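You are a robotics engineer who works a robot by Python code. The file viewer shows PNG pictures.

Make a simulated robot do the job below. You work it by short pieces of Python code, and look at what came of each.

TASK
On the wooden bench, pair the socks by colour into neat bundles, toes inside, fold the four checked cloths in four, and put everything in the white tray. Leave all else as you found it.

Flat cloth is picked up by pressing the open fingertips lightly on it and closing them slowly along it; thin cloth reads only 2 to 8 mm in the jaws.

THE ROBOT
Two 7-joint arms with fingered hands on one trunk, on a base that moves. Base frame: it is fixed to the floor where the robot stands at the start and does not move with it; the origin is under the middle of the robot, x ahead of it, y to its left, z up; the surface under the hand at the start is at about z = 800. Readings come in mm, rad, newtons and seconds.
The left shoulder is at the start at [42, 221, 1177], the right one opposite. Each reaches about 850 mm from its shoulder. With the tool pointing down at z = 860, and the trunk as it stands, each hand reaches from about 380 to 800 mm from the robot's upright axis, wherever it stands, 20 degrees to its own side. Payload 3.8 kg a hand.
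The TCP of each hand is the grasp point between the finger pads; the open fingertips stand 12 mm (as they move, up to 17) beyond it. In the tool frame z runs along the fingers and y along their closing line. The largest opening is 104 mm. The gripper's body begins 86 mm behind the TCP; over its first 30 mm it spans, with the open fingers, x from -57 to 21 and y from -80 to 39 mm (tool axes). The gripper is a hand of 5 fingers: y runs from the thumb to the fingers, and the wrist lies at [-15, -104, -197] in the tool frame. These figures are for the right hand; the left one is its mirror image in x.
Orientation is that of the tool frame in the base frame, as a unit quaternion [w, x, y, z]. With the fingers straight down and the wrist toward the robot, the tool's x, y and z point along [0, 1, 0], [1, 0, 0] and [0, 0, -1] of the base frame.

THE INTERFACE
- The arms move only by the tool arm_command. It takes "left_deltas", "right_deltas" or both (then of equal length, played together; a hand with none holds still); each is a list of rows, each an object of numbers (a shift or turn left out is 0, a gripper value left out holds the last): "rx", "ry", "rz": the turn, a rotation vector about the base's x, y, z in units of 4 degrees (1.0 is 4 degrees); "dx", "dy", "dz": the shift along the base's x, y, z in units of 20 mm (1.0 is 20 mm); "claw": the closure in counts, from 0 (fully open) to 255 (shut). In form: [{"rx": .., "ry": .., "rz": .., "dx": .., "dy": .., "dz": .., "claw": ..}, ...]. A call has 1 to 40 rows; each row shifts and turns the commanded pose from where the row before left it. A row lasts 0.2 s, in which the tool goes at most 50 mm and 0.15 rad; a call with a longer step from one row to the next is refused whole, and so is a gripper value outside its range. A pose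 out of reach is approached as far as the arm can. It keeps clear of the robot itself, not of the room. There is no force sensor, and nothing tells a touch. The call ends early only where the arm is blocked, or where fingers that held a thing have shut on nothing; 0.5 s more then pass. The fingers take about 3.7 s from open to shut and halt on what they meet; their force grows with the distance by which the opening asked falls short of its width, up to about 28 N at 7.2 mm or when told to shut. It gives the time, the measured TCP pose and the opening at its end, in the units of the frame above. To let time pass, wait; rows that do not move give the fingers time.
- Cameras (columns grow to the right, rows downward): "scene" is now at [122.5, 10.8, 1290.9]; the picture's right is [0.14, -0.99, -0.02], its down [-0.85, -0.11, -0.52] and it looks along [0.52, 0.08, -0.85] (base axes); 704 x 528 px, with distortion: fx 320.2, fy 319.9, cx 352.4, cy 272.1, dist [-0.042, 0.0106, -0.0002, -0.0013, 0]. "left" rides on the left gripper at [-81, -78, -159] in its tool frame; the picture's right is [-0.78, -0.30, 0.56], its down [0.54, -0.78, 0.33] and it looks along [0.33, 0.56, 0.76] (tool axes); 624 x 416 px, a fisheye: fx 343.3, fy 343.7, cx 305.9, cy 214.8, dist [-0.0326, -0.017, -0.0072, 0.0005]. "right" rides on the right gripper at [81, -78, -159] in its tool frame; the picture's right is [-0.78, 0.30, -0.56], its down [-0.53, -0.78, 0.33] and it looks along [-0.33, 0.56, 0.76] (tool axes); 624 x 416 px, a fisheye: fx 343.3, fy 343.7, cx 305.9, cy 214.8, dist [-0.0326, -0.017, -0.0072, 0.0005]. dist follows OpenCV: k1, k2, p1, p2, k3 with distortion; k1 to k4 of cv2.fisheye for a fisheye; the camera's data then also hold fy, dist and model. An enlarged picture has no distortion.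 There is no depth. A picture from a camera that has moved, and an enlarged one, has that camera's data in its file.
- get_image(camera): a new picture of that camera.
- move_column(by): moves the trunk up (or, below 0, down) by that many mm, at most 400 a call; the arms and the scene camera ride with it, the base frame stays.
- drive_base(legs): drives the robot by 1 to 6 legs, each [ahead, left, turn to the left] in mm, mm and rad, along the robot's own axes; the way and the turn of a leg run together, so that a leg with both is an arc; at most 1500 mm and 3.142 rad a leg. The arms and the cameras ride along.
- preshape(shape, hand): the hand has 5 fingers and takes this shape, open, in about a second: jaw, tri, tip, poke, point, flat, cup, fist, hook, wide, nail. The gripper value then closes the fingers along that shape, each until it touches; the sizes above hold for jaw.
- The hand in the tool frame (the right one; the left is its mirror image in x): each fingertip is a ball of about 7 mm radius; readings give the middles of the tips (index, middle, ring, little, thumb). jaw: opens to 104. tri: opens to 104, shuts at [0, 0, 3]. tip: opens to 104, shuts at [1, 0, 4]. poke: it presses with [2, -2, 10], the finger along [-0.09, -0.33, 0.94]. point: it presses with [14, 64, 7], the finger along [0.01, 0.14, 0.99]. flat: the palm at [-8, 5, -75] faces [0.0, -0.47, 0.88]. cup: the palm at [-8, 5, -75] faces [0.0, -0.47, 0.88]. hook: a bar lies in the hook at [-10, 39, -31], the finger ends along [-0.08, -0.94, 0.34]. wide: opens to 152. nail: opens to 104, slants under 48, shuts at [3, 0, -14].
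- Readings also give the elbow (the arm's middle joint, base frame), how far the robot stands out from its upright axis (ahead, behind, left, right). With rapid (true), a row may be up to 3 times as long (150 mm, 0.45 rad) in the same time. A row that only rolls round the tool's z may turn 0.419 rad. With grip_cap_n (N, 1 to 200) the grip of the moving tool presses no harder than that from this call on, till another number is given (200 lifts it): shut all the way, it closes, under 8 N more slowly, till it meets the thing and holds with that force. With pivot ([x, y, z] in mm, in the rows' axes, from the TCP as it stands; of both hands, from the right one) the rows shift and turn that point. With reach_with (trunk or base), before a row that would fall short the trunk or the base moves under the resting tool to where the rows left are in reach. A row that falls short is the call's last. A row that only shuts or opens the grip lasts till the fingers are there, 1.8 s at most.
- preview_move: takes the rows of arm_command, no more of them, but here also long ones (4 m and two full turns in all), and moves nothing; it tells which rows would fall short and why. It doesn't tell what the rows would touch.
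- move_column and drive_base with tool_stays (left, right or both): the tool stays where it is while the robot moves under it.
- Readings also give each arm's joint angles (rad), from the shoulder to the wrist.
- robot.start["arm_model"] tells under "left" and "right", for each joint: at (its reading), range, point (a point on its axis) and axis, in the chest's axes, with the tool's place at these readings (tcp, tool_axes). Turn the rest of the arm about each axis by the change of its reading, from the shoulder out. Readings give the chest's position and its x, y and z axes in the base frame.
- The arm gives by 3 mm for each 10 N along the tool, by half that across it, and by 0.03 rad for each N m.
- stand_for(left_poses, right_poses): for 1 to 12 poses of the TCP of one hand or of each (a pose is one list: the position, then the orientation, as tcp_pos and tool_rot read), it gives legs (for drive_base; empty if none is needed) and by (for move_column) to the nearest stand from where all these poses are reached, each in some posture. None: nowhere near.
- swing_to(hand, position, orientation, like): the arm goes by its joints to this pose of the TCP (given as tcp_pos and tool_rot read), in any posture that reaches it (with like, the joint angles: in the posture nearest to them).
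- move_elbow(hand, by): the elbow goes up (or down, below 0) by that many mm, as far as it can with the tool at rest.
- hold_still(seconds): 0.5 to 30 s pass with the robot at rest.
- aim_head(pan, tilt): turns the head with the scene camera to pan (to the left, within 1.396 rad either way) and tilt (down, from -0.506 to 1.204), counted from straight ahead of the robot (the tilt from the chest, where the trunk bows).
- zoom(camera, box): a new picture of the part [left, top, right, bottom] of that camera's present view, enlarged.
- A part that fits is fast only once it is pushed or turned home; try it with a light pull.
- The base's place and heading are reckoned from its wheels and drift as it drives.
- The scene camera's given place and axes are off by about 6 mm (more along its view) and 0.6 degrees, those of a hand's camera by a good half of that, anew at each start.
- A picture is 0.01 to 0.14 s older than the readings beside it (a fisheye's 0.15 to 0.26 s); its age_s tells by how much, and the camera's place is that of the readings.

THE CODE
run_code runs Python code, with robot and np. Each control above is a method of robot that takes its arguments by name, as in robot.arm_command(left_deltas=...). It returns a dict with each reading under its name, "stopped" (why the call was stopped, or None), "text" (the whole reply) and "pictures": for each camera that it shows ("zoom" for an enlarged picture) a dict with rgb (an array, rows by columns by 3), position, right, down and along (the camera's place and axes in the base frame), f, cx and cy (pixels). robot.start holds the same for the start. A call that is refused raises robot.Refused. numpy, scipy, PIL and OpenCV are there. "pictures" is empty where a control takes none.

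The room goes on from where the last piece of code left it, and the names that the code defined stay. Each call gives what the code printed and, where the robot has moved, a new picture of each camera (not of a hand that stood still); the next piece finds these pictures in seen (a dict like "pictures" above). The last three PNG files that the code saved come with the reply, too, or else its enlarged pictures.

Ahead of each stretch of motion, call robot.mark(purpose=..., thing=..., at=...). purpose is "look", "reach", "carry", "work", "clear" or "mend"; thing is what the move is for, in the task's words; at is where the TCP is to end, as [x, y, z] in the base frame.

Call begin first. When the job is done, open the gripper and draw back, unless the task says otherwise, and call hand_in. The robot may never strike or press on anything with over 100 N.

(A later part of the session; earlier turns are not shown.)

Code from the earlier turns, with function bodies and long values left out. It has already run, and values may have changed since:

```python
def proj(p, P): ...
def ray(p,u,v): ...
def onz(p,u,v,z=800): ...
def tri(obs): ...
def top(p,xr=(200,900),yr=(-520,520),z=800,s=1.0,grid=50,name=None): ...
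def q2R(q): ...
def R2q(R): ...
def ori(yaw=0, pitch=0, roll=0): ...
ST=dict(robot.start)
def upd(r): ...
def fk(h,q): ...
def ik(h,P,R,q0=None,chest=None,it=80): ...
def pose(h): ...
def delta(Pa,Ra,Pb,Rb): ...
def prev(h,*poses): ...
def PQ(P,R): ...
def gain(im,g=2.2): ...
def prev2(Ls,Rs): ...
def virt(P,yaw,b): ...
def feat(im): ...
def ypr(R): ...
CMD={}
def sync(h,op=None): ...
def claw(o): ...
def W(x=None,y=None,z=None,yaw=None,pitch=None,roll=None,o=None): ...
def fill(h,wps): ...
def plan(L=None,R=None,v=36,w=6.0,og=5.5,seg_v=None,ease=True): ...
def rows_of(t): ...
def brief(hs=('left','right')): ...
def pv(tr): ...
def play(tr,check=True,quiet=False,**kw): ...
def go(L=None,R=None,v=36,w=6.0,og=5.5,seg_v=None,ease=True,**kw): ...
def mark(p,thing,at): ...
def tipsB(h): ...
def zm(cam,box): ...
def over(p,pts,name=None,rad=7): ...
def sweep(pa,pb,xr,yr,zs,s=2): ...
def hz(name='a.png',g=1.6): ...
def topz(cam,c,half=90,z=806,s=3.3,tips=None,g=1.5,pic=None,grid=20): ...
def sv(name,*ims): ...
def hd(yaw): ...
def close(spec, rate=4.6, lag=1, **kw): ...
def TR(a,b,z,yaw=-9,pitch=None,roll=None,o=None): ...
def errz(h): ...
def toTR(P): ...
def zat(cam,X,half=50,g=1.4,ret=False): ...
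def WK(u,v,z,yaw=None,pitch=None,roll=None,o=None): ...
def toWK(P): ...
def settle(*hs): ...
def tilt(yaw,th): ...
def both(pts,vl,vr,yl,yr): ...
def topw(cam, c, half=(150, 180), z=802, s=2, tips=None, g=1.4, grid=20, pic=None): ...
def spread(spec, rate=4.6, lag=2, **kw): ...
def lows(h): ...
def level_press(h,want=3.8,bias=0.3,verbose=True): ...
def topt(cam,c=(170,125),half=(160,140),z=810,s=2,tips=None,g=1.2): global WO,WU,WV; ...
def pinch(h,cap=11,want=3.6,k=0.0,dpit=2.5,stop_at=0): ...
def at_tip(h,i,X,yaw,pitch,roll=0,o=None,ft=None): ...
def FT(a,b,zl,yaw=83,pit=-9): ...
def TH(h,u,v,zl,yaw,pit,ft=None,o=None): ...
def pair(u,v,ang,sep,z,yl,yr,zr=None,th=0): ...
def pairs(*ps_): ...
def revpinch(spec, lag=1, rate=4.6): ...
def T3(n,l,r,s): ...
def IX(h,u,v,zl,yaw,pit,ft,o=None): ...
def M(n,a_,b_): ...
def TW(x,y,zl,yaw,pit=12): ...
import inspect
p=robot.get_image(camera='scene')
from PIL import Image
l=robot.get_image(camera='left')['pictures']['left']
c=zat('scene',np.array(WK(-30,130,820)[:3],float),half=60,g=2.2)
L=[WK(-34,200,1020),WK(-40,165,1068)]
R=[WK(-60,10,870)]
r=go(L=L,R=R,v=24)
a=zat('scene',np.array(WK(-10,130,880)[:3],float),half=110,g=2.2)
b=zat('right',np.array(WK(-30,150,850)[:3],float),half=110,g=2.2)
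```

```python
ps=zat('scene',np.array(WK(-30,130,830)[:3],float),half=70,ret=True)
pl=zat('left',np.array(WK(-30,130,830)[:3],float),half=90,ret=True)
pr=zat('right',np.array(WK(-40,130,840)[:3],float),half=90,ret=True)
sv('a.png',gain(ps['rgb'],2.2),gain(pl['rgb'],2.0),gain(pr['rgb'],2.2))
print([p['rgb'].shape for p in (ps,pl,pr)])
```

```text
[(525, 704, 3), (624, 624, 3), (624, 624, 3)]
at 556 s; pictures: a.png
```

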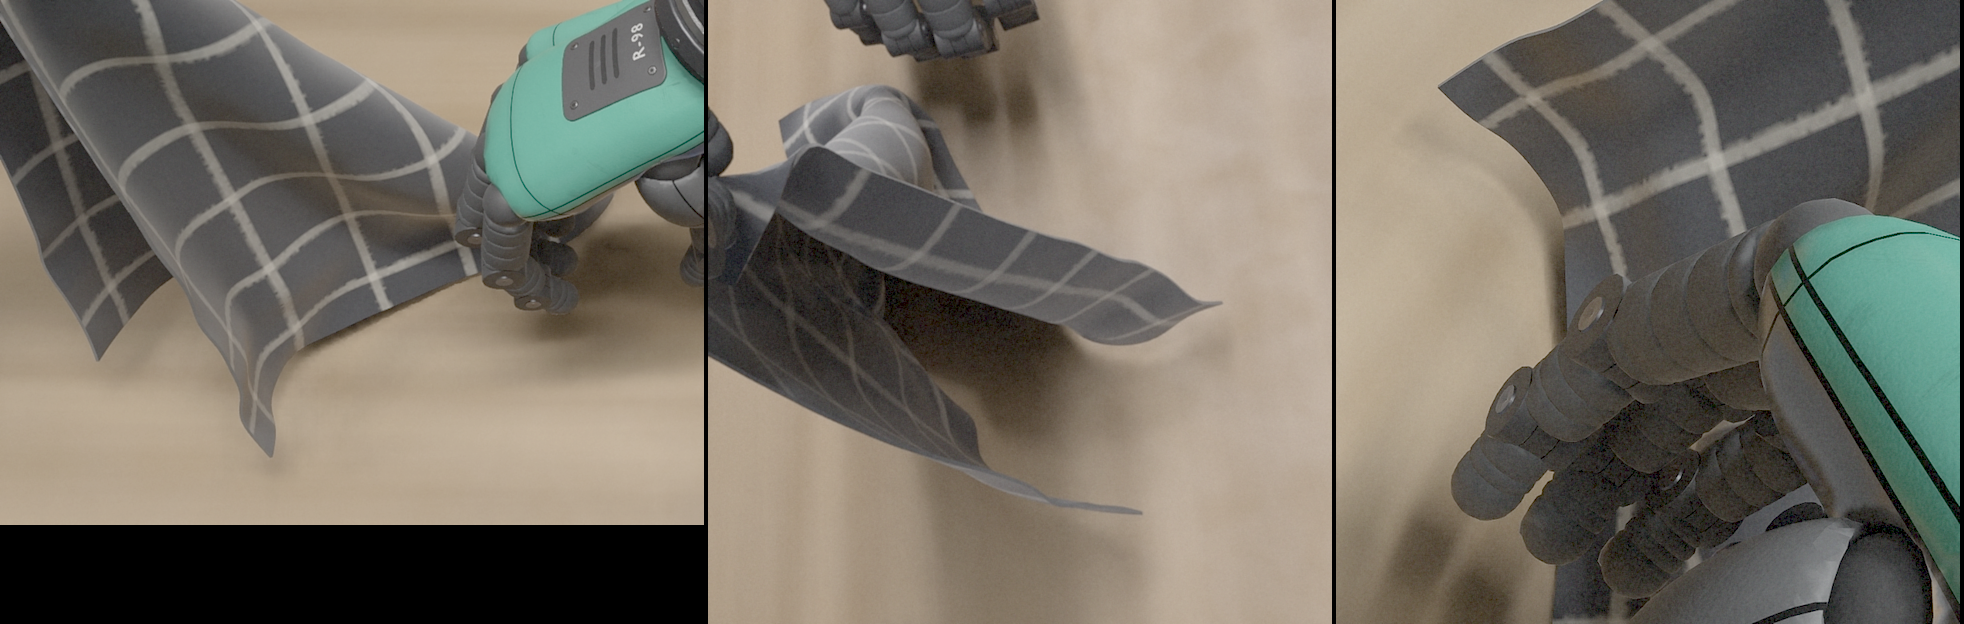

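```python
for n,obs in dict(P=[(ps,272,457),(pl,1222-708,302),(pr,1438-1336,87)],Q=[(ps,99,361),(pl,1143-708,514)],E1=[(ps,302,348),(pr,1563-1336,222)]).items():
    X,e=tri(obs); print(n,toWK(X),X[2],e)
```

```text
P [-120.4  150.1] 835.5 [5.4 4.6 3.8]
Q [-83.8 222. ] 843.6 [4. 4.]
E1 [-73.  141.6] 840.7 [2. 2.]
at 556 s; pictures: none, as the robot has not moved
```

```python
L=[WK(-34,200,1060),WK(-18,248,1027),WK(10,285,988),WK(45,305,952)]
mark('work','grey checked cloth, lay its second corner out flat',L[-1][:3])
r=go(L=L,v=22)
a=topw('scene',(-10,190),half=(130,150),s=2.5,g=2.2)
b=topw('right',(-50,190),half=(100,110),s=3,g=2.2)
sv('a.png',a,b)
```

```text
t 558.8 rows 11 wall 7.1
left tcp [562.1 295.3 952.5] ypr [-76.1   2.1   0.1] err [-0.9 -0.2  0.5] w 7.0 elb [ 225.  465. 1161.] q [ 1.15  1.47 -1.08  1.61  2.14 -1.23 -1.19]
    tips y [ 8.8  9.6  5.1 -5.5] z [3.9 2.7 0.3 0.9] low [941.9 943.2 945.4 944.4]
at 559 s; pictures: scene, left, a.png
```

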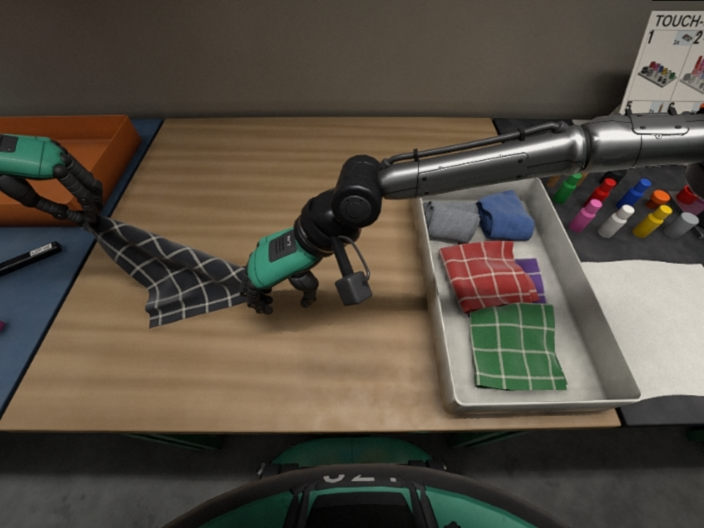

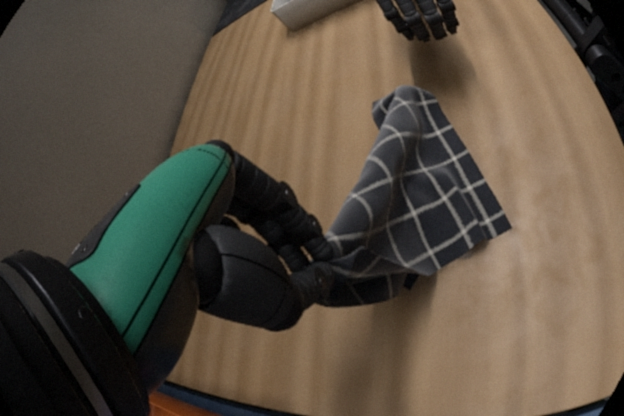

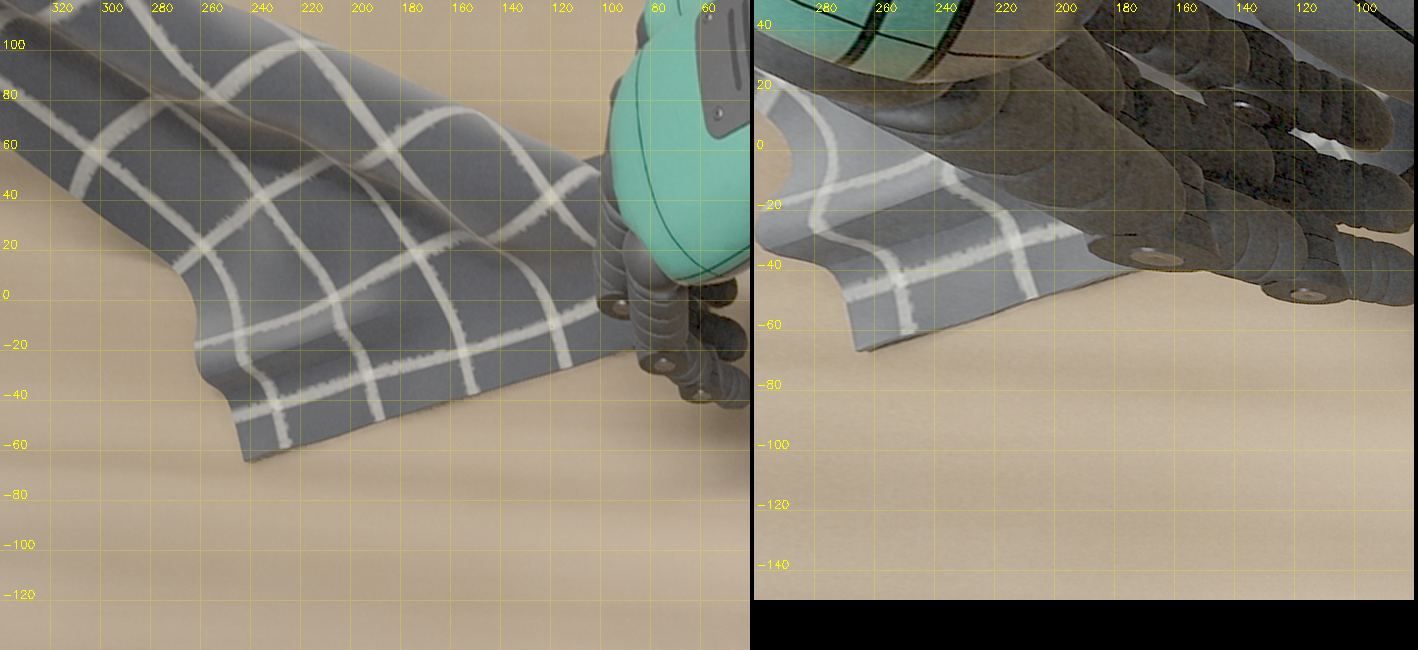

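```python
ft=[0,-27.5,3.1]
for yaw in (-30,-20,-10,0,10):
    R=[WK(-60,120,885,yaw=50),TH('right',-52,246,835,yaw,1,ft,40),TH('right',-52,246,802,yaw,1,ft,40)]
    L=[WK(100,295,950)]
    print(yaw,np.round(R[-1][:3],0)); print(pv(plan(L,R)))
```

```text
-30 [482. 237. 813.]
right hand would fall short: row 14, 15, 16, 17, 18, 19, 20, 21, 22 (row 14: joint 2 at its end (1 is at the shoulder); short by 4.0 mm and 0.035 rad; no clear posture reaches the last pose from here; it does with the base 141.0 mm ahead and 141.0 to the left; with reach_with the robot looks for a place from which the rows are in reach)
-20 [484. 242. 813.]
right hand would fall short: row 14, 15, 16, 17, 18, 19, 20 (row 14: joint 2 at its end (1 is at the shoulder); short by 12.0 mm and 0.122 rad; no clear posture reaches the last pose from here; it does with the base 0.0 mm ahead and 100.0 to the left; with reach_with the robot looks for a place from which the rows are in reach)
-10 [486. 246. 813.]
right hand would fall short: row 14, 15, 16, 17, 18, 19 (row 14: joint 2 at its end (1 is at the shoulder); short by 14.0 mm and 0.105 rad; no clear posture reaches the last pose from here; it does with the base 0.0 mm ahead and 100.0 to the left; it does with the tool turned by [0.524, -0.087, 0.017] rad about the base axes; with reach_with the robot looks for a place from which the rows are in reach)
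0 [486. 251. 813.]
right hand would fall short: row 13, 14, 15, 16, 17 (row 13: joint 2 at its end (1 is at the shoulder); short by 14.0 mm and 0.087 rad; no clear posture reaches the last pose from here; it does with the base 71.0 mm ahead and 71.0 to the left; it does with the tool turned by [0.524, 0.0, 0.017] rad about the base axes; with reach_with the robot looks for a place from which the rows are in reach)
10 [486. 256. 813.]
right hand would fall short: row 12, 13, 14, 15 (row 12: joint 2 at its end (1 is at the shoulder); short by 15.0 mm and 0.07 rad; no clear posture reaches the last pose from here; it does with the base 71.0 mm ahead and 71.0 to the left; it does with the tool turned by [0.524, 0.087, 0.017] rad about the base axes; with reach_with the robot looks for a place from which the rows are in reach)
at 559 s; pictures: scene
```

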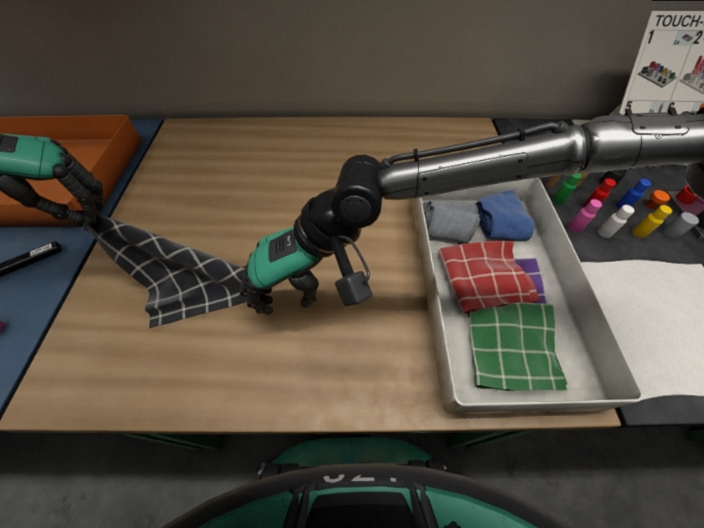

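```python
r=robot.get_image(camera='scene'); p=r['pictures']['scene']
print(r['text'][:2500])
def onz(p,u,v,z):
    d=ray(p,u,v); c=np.array(p['position']); return c+d*(z-c[2])/d[2]
z=zm('scene',[60,400,644,528]); sv('a.png',gain(z['rgb'],2.4))
print(z['rgb'].shape)
for n,(u,v,zz) in dict(legL=(220,447,0),legR=(450,446,0),edgeL=(0,430,800),edgeM=(352,430,800),baseF=(352,437,250),baseL=(262,468,200)).items():
    X=onz(p,u,v,zz); print(n,toWK(X),X.round())
print(toWK([58.5,-23.7]))
```

```text
taken
(525, 704, 3)
legL [-175.5  380.3] [356. 401.   0.]
legR [-196.3 -446.9] [ 217. -414.    0.]
edgeL [-215.9  410.2] [320. 437. 800.]
edgeM [-225.   -90.3] [239. -57. 800.]
baseF [-179.   -93.1] [285. -67. 250.]
baseL [-250.3  173.7] [252. 208. 200.]
[-408.9  -82.9]
at 559 s; pictures: a.png
```

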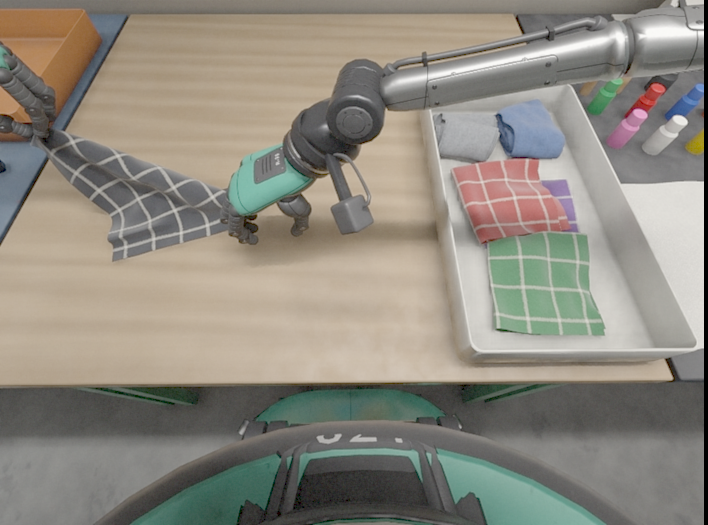

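```python
for k,v in ST.items(): print(k, np.round(v,3).tolist() if isinstance(v,(list,np.ndarray,float)) and not isinstance(np.array(v).flat[0] if np.size(v) else 0,str) else v)
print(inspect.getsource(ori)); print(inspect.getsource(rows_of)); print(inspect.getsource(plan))
```

```text
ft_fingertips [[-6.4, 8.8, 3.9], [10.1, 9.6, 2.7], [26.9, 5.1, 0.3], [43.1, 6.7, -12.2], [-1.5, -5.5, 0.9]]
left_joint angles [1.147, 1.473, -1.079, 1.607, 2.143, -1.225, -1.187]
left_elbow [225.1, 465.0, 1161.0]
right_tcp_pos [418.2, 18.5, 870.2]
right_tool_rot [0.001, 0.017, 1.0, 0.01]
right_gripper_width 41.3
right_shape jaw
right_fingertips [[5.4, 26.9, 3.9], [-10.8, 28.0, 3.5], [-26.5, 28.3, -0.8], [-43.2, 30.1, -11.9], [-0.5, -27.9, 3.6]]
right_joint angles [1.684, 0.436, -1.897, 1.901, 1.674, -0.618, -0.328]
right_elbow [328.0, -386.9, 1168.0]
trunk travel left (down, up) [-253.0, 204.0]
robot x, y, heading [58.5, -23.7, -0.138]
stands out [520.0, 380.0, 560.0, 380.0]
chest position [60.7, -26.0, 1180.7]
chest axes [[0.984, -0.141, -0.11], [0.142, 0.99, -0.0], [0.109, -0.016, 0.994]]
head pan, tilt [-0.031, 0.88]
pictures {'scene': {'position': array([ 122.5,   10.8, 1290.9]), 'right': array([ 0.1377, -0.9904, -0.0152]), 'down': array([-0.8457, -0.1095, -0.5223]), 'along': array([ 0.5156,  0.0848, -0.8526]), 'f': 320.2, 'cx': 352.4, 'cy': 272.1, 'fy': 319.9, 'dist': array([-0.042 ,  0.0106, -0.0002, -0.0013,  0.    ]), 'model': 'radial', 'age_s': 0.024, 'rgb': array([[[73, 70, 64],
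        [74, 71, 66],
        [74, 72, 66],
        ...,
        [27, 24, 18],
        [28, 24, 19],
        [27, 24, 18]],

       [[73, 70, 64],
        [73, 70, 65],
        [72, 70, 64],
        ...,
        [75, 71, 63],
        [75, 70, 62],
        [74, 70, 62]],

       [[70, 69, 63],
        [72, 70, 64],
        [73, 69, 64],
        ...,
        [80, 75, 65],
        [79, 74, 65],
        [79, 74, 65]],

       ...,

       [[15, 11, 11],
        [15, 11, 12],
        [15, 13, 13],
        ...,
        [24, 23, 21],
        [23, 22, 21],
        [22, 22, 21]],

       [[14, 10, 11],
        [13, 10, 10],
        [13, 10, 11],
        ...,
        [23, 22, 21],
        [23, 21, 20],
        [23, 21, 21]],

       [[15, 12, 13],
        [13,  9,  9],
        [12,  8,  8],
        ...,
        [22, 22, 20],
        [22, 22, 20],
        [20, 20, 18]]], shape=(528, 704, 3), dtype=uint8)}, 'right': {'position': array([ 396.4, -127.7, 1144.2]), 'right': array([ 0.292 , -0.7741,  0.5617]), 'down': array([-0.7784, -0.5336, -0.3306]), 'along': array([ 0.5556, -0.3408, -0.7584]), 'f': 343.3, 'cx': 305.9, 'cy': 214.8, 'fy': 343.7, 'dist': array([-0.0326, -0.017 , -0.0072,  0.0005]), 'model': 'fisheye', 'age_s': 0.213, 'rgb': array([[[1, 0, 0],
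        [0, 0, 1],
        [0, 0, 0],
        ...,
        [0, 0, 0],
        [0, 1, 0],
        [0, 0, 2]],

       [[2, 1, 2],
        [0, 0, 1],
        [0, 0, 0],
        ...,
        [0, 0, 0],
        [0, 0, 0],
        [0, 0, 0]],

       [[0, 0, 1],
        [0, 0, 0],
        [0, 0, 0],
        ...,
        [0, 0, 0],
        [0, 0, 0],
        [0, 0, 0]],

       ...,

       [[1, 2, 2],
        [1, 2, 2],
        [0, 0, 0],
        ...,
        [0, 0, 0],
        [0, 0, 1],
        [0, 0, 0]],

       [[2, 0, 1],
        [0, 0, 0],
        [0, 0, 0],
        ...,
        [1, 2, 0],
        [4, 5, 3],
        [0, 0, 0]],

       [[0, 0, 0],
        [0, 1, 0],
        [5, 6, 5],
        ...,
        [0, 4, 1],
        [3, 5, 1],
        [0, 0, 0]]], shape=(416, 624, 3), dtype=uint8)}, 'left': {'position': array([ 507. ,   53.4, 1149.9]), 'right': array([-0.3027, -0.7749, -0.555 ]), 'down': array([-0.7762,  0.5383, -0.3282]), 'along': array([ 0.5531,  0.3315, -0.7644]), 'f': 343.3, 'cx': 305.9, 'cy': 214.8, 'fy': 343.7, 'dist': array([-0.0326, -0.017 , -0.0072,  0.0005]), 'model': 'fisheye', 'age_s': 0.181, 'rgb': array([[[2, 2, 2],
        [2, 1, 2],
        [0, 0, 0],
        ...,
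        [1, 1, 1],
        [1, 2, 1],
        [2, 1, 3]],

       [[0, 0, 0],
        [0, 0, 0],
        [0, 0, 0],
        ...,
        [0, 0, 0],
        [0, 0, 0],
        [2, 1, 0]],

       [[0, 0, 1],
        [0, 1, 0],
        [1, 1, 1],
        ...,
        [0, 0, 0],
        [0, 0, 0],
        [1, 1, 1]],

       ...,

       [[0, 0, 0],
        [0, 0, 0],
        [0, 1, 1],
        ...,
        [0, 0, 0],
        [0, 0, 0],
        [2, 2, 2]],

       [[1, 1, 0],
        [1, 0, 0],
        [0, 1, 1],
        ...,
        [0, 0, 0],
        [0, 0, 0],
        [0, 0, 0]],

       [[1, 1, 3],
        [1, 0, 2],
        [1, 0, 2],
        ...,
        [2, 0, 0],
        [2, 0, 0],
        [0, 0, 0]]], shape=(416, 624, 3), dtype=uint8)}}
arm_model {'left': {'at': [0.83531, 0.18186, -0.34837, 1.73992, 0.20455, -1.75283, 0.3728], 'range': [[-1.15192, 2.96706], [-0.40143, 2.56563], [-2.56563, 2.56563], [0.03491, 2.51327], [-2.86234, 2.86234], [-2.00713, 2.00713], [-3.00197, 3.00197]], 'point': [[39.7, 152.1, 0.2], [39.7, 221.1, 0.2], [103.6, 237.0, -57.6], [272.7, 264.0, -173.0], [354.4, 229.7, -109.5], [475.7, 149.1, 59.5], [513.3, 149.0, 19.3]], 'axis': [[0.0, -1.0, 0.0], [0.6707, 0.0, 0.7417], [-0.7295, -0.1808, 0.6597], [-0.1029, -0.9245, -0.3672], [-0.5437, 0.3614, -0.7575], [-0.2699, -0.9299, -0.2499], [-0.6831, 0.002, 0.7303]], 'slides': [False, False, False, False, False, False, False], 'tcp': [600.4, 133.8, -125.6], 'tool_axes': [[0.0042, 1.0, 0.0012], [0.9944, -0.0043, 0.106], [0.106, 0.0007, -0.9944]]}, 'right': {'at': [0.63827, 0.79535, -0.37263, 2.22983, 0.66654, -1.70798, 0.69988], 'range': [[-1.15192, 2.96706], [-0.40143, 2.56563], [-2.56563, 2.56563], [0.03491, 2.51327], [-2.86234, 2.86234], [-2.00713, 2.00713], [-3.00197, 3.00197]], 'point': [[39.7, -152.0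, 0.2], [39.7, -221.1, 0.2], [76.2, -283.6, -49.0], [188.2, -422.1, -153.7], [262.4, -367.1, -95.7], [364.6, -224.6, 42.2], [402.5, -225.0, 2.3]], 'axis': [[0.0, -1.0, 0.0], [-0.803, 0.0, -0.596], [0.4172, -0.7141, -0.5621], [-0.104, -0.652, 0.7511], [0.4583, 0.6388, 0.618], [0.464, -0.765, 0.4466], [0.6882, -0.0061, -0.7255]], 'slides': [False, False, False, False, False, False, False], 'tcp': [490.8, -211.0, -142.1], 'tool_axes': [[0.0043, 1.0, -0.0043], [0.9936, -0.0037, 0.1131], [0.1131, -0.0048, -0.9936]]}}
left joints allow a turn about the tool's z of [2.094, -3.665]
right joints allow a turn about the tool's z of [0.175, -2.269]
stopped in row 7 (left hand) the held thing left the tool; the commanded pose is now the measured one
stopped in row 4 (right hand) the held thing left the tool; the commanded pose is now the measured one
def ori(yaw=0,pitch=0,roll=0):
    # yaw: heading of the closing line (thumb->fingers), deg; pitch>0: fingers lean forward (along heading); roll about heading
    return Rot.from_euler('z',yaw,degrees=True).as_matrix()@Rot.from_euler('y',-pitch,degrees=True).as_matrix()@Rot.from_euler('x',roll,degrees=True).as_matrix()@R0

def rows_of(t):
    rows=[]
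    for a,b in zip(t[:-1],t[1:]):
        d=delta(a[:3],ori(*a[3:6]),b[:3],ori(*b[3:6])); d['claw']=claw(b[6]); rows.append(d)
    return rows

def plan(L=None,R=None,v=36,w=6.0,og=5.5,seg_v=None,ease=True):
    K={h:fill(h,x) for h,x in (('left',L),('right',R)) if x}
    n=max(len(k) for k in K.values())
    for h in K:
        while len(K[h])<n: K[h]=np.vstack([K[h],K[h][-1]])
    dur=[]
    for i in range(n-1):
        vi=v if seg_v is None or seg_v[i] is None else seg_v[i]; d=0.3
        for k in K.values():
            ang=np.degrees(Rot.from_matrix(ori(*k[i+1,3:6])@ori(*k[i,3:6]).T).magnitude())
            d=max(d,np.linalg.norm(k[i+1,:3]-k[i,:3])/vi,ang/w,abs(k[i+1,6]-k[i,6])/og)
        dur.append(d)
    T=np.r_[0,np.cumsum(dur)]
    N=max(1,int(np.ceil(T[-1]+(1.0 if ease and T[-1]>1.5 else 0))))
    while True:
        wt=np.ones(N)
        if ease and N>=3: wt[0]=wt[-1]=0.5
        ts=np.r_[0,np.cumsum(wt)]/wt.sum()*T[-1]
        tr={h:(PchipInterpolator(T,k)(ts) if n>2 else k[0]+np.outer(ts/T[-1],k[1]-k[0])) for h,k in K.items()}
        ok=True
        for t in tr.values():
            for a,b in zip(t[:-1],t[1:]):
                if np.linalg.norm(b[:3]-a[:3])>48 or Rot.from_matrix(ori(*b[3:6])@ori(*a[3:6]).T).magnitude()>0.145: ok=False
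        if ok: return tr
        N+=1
at 559 s; pictures: none, as the robot has not moved
```

```python
pl=zat('left',np.array(WK(-10,240,810)[:3],float),half=55,ret=True)
a=topw('left',(0,230),half=(90,100),z=800,s=3.4,g=2.2)
sv('a.png',gain(pl['rgb'],2.2),a)
```

```text
at 559 s; pictures: a.png
```

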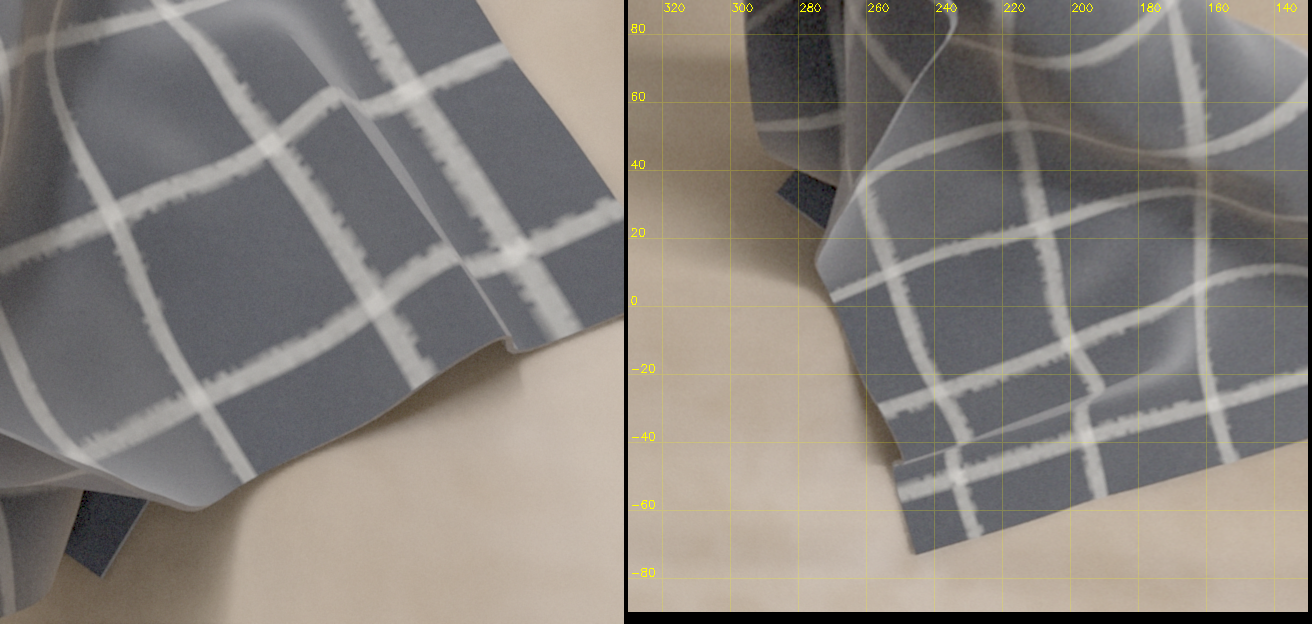

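```python
ft=[0,-27.5,3.1]
mark('reach','grey checked cloth, second corner',TH('right',-52,243,802,-25,1,ft,40)[:3])
r=upd(robot.drive_base(legs=[[0,140,0]],tool_stays='left'))
print(r['stopped'],ST['robot x, y, heading'],ST['time_s'])
for h,o in (('left',0),('right',40)): sync(h,o)
brief(['left','right'])
for yaw in (-35,-25,-15):
    R=[WK(-62,200,868,yaw=30),TH('right',-52,243,835,yaw,1,ft,40),TH('right',-52,243,802,yaw,1,ft,40)]
    L=[WK(95,305,950)]
    print(yaw,np.round(R[-1][:3],0)); print(pv(plan(L,R)))
```

```text
None [78.5, 112.0, -0.147] 562.0
left tcp [562.7 297.  952.6] ypr [-76.1   2.1   0.1] err [0. 0. 0.] w 7.0 elb [ 276.  590. 1150.] q [ 1.25  1.35 -1.18  1.91  1.93 -1.04 -0.78]
    tips y [ 8.8  9.6  5.1 -5.5] z [3.9 2.7 0.3 0.9] low [942.  943.3 945.5 944.5]
right tcp [437.9 158.2 870. ] ypr [88.1  1.1 -0.1] err [0. 0. 0.] w 41.3 elb [ 348. -247. 1168.] q [ 1.68  0.44 -1.9   1.9   1.67 -0.62 -0.33]
    tips y [ 26.9  28.   28.3 -27.9] z [ 3.9  3.5 -0.8  3.6] low [859.6 860.1 864.4 858.8]
-35 [481. 232. 813.]
every row is in reach
-25 [483. 236. 813.]
every row is in reach
-15 [485. 241. 813.]
every row is in reach
at 562 s; pictures: scene, right
```

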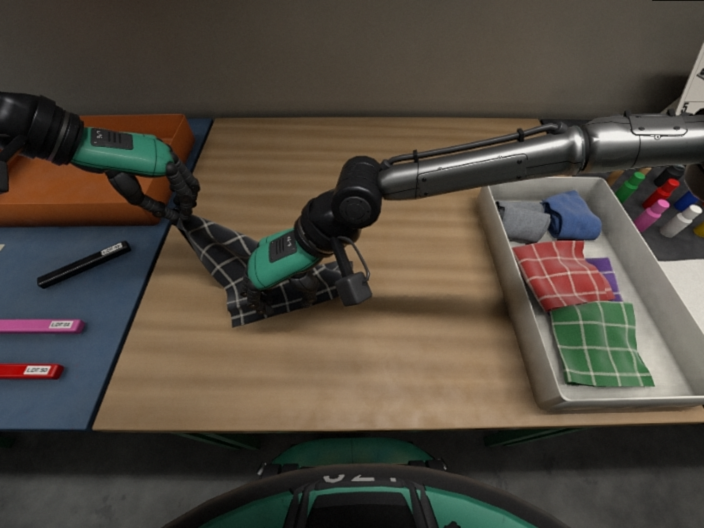

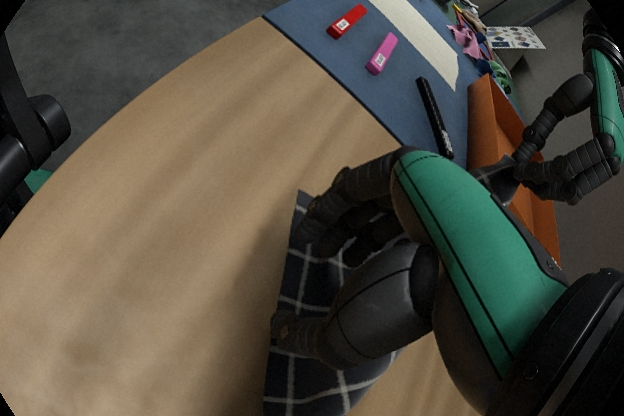

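```python
R=[WK(-58,190,868,yaw=30),TH('right',-50,243,832,-25,1,ft,40)]
L=[WK(98,305,950)]
r=go(L=L,R=R,w=7)
b=topw('right',(-25,230),half=(80,90),z=805,s=4,g=2.2,tips=tipsB('right'))
a=topw('left',(-10,230),half=(90,100),z=800,s=3.4,g=2.2)
sv('a.png',b,a)
```

```text
t 566.1 rows 18 wall 12.4
left tcp [615.5 287.5 950.6] ypr [-76.1   2.    0.2] err [ 0.  -0.4  0.6] w 7.0 elb [ 318.  564. 1134.] q [ 1.28  1.17 -1.17  1.68  1.9  -1.11 -0.82]
    tips y [ 8.8  9.6  5.1 -5.5] z [3.9 2.7 0.3 0.9] low [940.  941.3 943.6 942.5]
right tcp [484.6 235.4 842.9] ypr [-25.3   0.9   0.1] err [-0.4 -0.6  0.3] w 41.3 elb [ 346.  -60. 1047.] q [ 1.2  -0.2  -1.61  1.48  0.48 -1.83  1.9 ]
    tips y [ 26.9  28.   28.3 -27.9] z [ 3.9  3.5 -0.8  3.6] low [832.4 832.8 837.1 831.9]
at 566 s; pictures: scene, right, left, a.png
```

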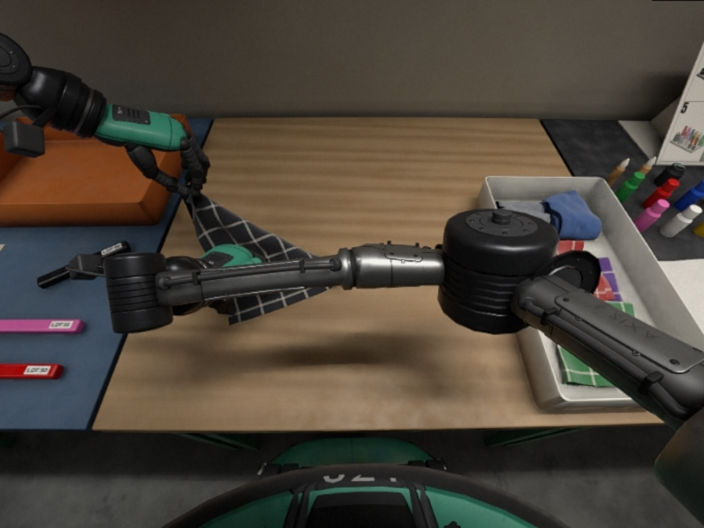

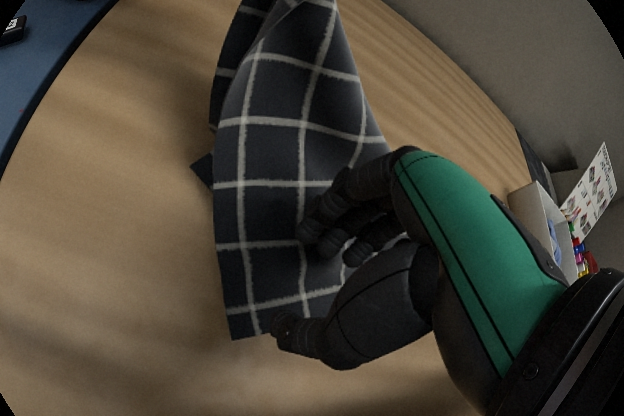

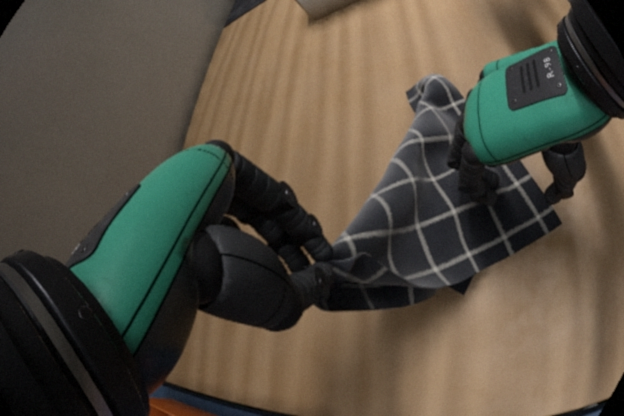

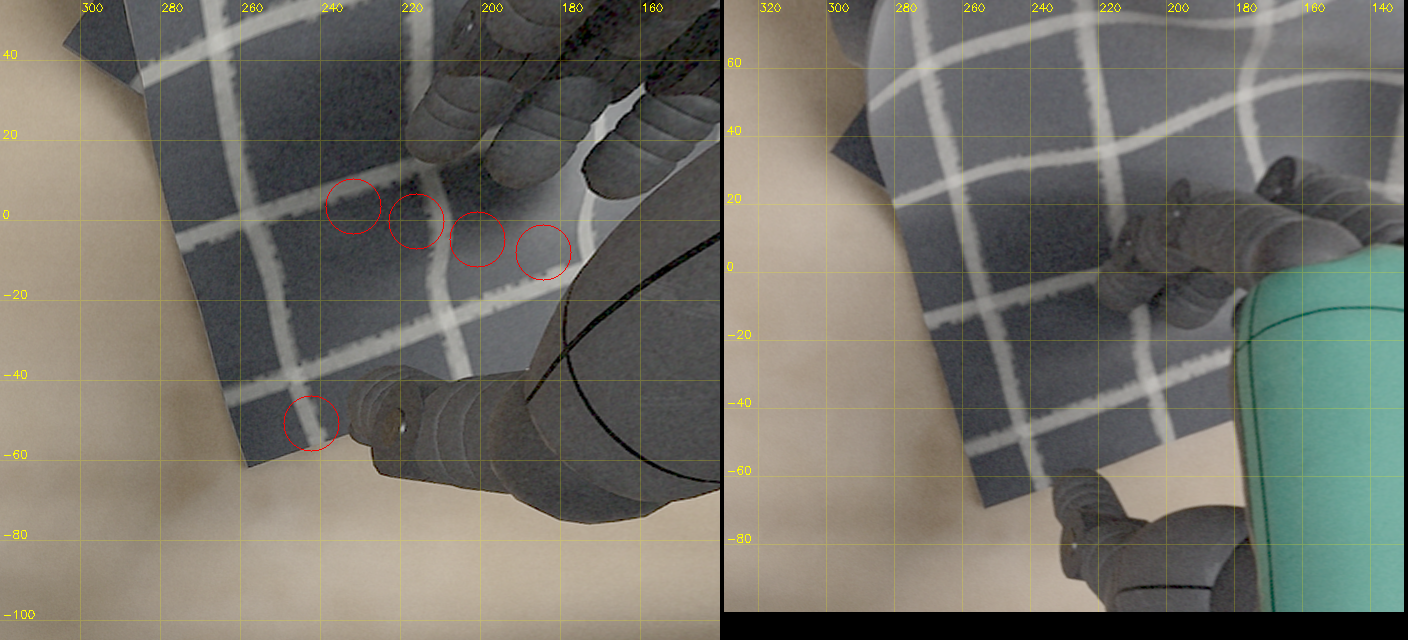

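```python
ft=[0,-27.5,3.1]
R=[TH('right',-47,250,815,-31,1,ft,40),TH('right',-47,250,800.5,-31,1,ft,40)]
r=go(R=R,seg_v=[12,6])
print(errz('right'))
b=topw('right',(-25,230),half=(80,90),z=805,s=4,g=2.2,tips=tipsB('right'))
pl=zat('left',np.array(WK(-20,240,810)[:3],float),half=55,g=2.2)
sv('a.png',b,pl)
```

```text
t 567.2 rows 5 wall 3.9
right tcp [487.8 240.  813.1] ypr [-30.7   0.8   0.1] err [ 0.1 -0.   2. ] w 41.6 elb [ 335.  -43. 1035.] q [ 1.14 -0.26 -1.63  1.35  0.44 -1.81  1.96]
    tips y [ 26.9  28.   28.3 -27.9] z [ 3.9  3.5 -0.8  3.6] low [802.6 803.  807.3 802.1]
2.0205309679898846
at 567 s; pictures: scene, right, a.png
```

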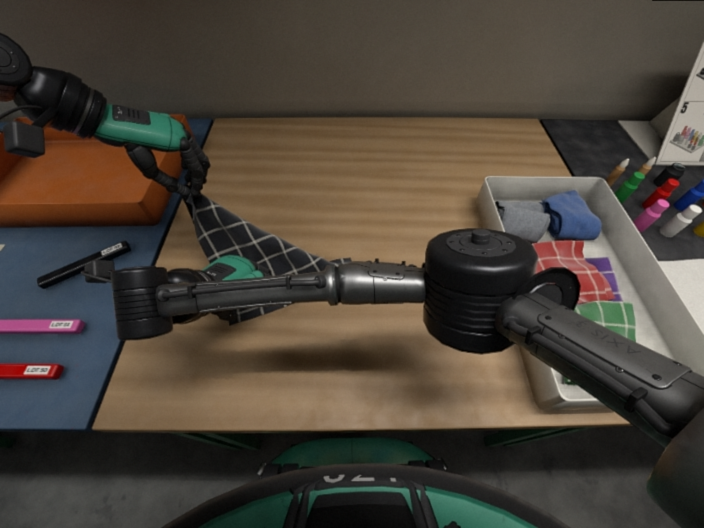

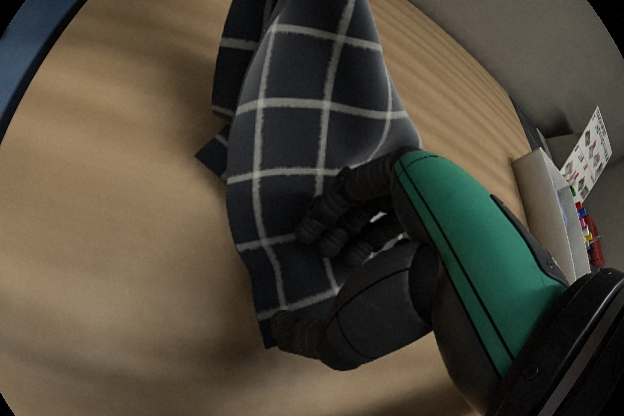

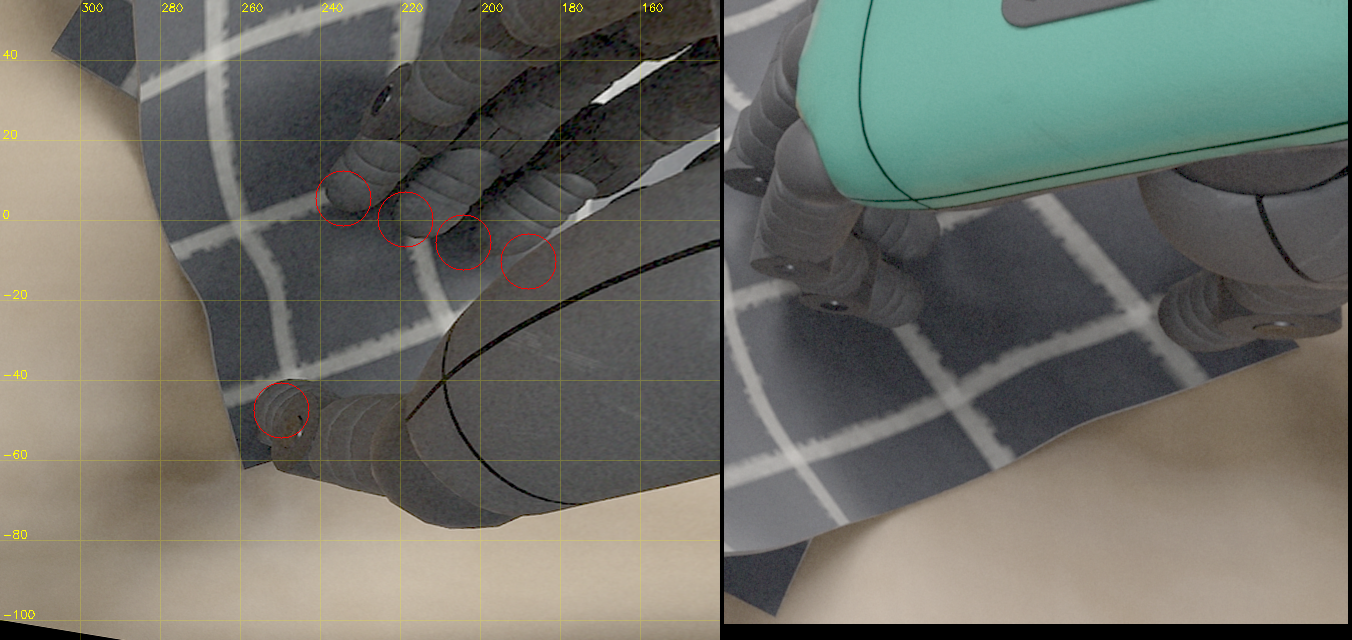

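```python
h='right'
dp,dz=level_press(h,3.6); print(dp,dz)
c=CMD[h].copy(); o=c[6]; p1=c[4]+np.clip(dp,-1.5,1.5); z1=c[2]+min(dz,0.8); e=c[:3]+hd(c[3])*(-0.3)*0.5*(o-4)
mark('work','grey checked cloth, pinch its second corner',e)
r=go(L=[WK(95,304,949),WK(78,299,945)],R=[W(z=z1,pitch=p1,o=o-3),W(e[0],e[1],z1-0.7,pitch=p1+2.5,o=0)],og=4.3,ease=False,grip_cap_n=11)
pr=zat('right',pose('right')[0],half=60,g=2.2)
pl=zat('left',pose('right')[0],half=55,g=2.2)
sv('a.png',pr,pl)
```

```text
level: dp -0.2 dz -1.6
-0.20110493825731657 -1.5794690320101155
t 569.9 rows 10 wall 12.2
left tcp [594.1 284.  945.1] ypr [-76.1   2.    0.2] err [-0.7 -0.8  0.1] w 7.0 elb [ 304.  573. 1136.] q [ 1.25  1.23 -1.17  1.78  1.89 -1.07 -0.79]
    tips y [ 8.8  9.6  5.1 -5.5] z [3.9 2.7 0.3 0.9] low [934.5 935.8 938.1 937. ]
right tcp [483.9 241.8 810.6] ypr [-31.    3.5   0.3] err [ 0.9 -1.   1.8] w 11.3 elb [ 333.  -37. 1034.] q [ 1.14 -0.28 -1.66  1.34  0.41 -1.83  1.99]
    tips y [11.2 10.5  9.1 -4.1] z [3.3 2.7 1.1 0.1] low [801.  801.5 802.9 803.3]
at 570 s; pictures: scene, right, left, a.png
```

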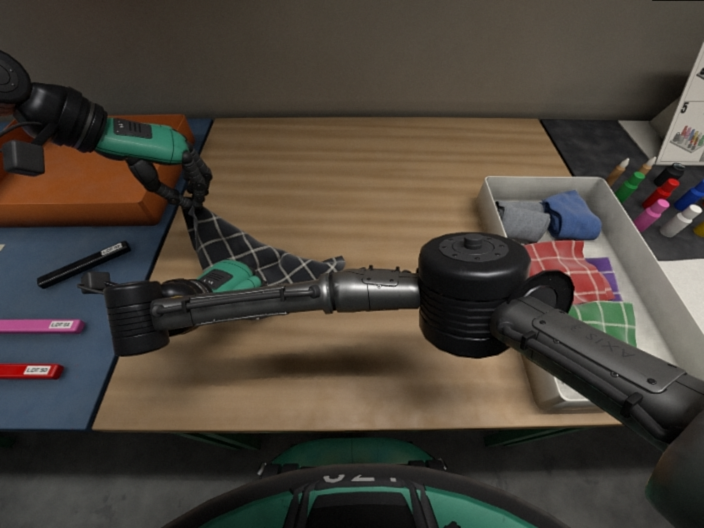

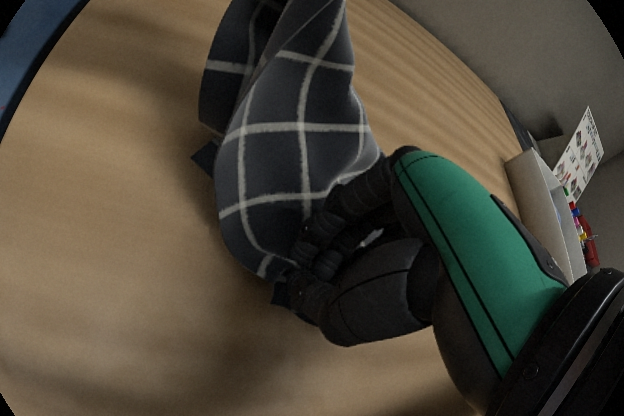

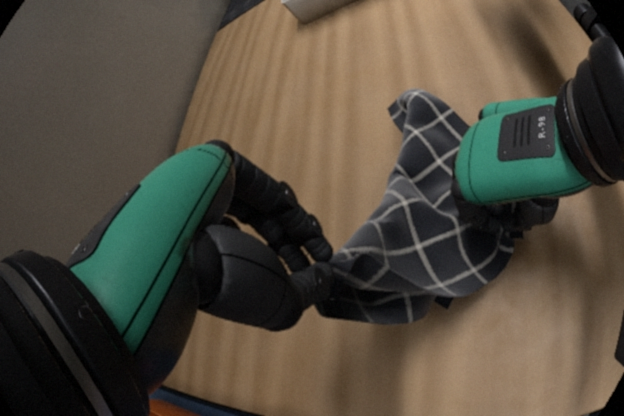

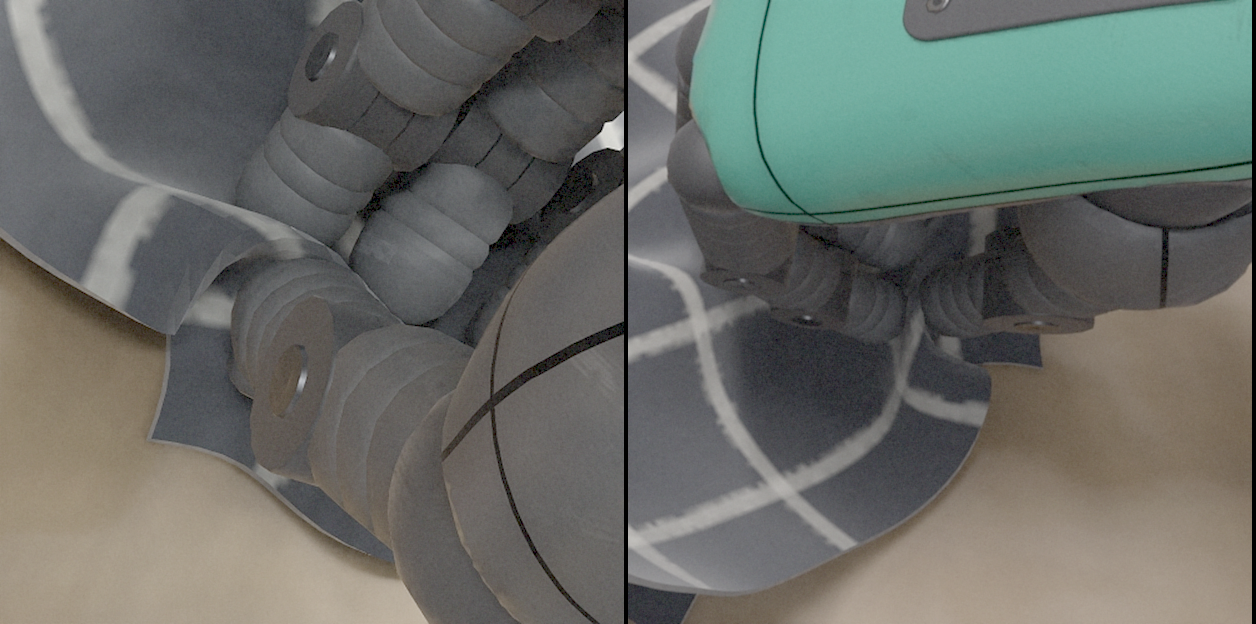

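```python
VC=118
Lf,Rf=pair(-30,VC,90,200,1090,-68,41)
R=[W(z=850),WK(-40,150,940,yaw=-3,pitch=2),WK(-36,70,1030,yaw=25),Rf]
L=[WK(76,299,965),WK(48,285,1010),WK(2,248,1065),Lf]
mark('work','grey checked cloth, lift by two corners',Rf[:3])
r=go(L=L,R=R,v=30,seg_v=[16,None,None,None])
a=zat('scene',np.array(WK(-30,VC,950)[:3],float),half=200,g=2.2)
sv('a.png',a)
```

```text
t 573.6 rows 16 wall 15.3
left tcp [ 475.9  219.7 1090.3] ypr [-68.2   0.1  -0.1] err [-0.5 -0.4  0.3] w 7.0 elb [ 288.  586. 1175.] q [ 1.48  1.31 -0.99  2.26  1.84 -1.25 -0.08]
    tips y [ 8.8  9.6  5.1 -5.5] z [3.9 2.7 0.3 0.9] low [1079.4 1080.6 1082.9 1082.4]
right tcp [ 448.6   21.9 1089.8] ypr [40.7  0.  -0.1] err [ 0.7 -0.2 -0.2] w 7.0 elb [ 272. -338. 1152.] q [ 1.48  0.83 -1.    2.28  1.4  -1.43  0.55]
    tips y [10.9  7.5  6.1 -2.9] z [4.3 2.1 0.3 0.5] low [1078.5 1080.7 1082.6 1082.3]
at 574 s; pictures: scene, right, left, a.png
```

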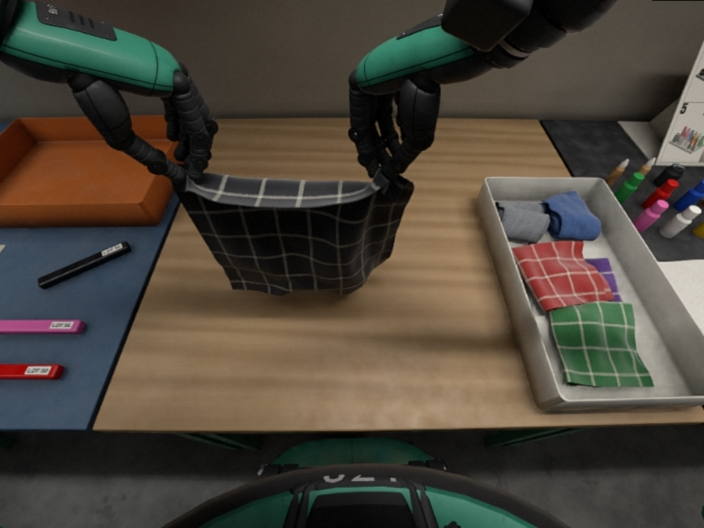

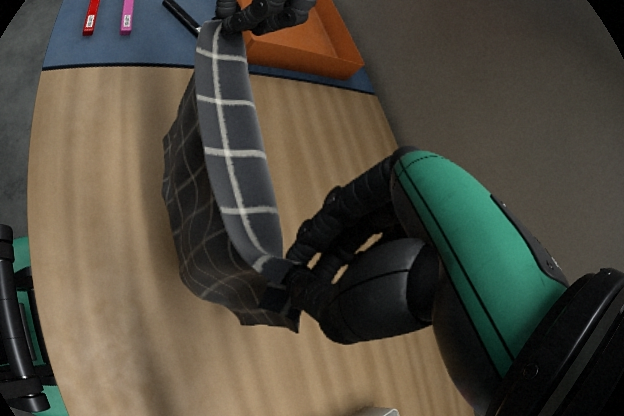

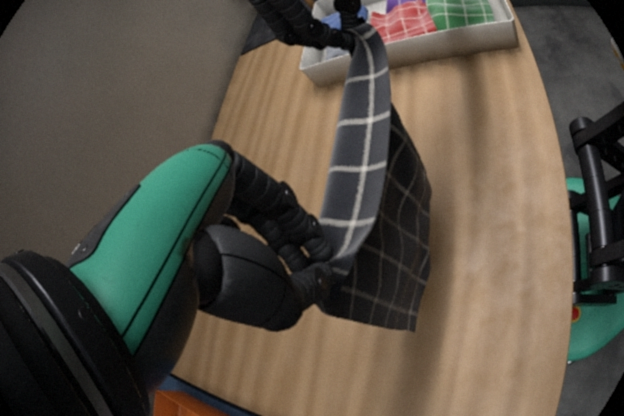

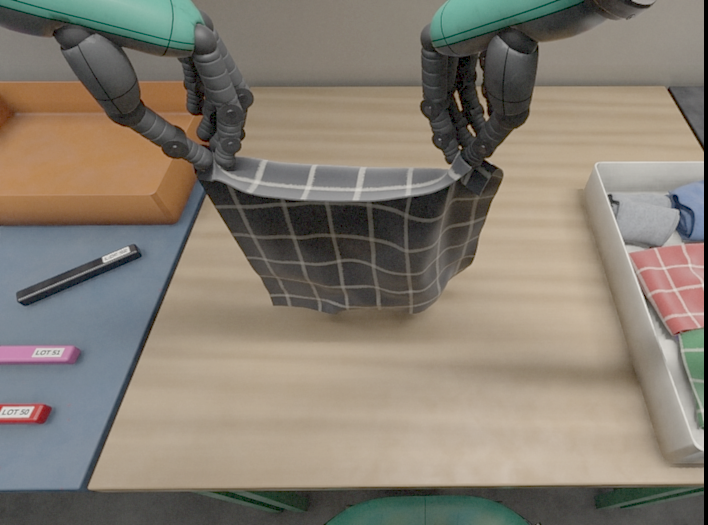

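```python
ps=zat('scene',np.array(WK(-30,VC,880)[:3],float),half=95,ret=True)
pl=zat('left',np.array(WK(-50,VC+60,880)[:3],float),half=110,ret=True)
pr=zat('right',np.array(WK(-30,VC-60,880)[:3],float),half=110,ret=True)
sv('a.png',gain(ps['rgb'],2.4),gain(pl['rgb'],2.4),gain(pr['rgb'],2.4))
print([p['rgb'].shape for p in (ps,pl,pr)])
```

```text
[(525, 704, 3), (624, 624, 3), (624, 624, 3)]
at 575 s; pictures: a.png
```

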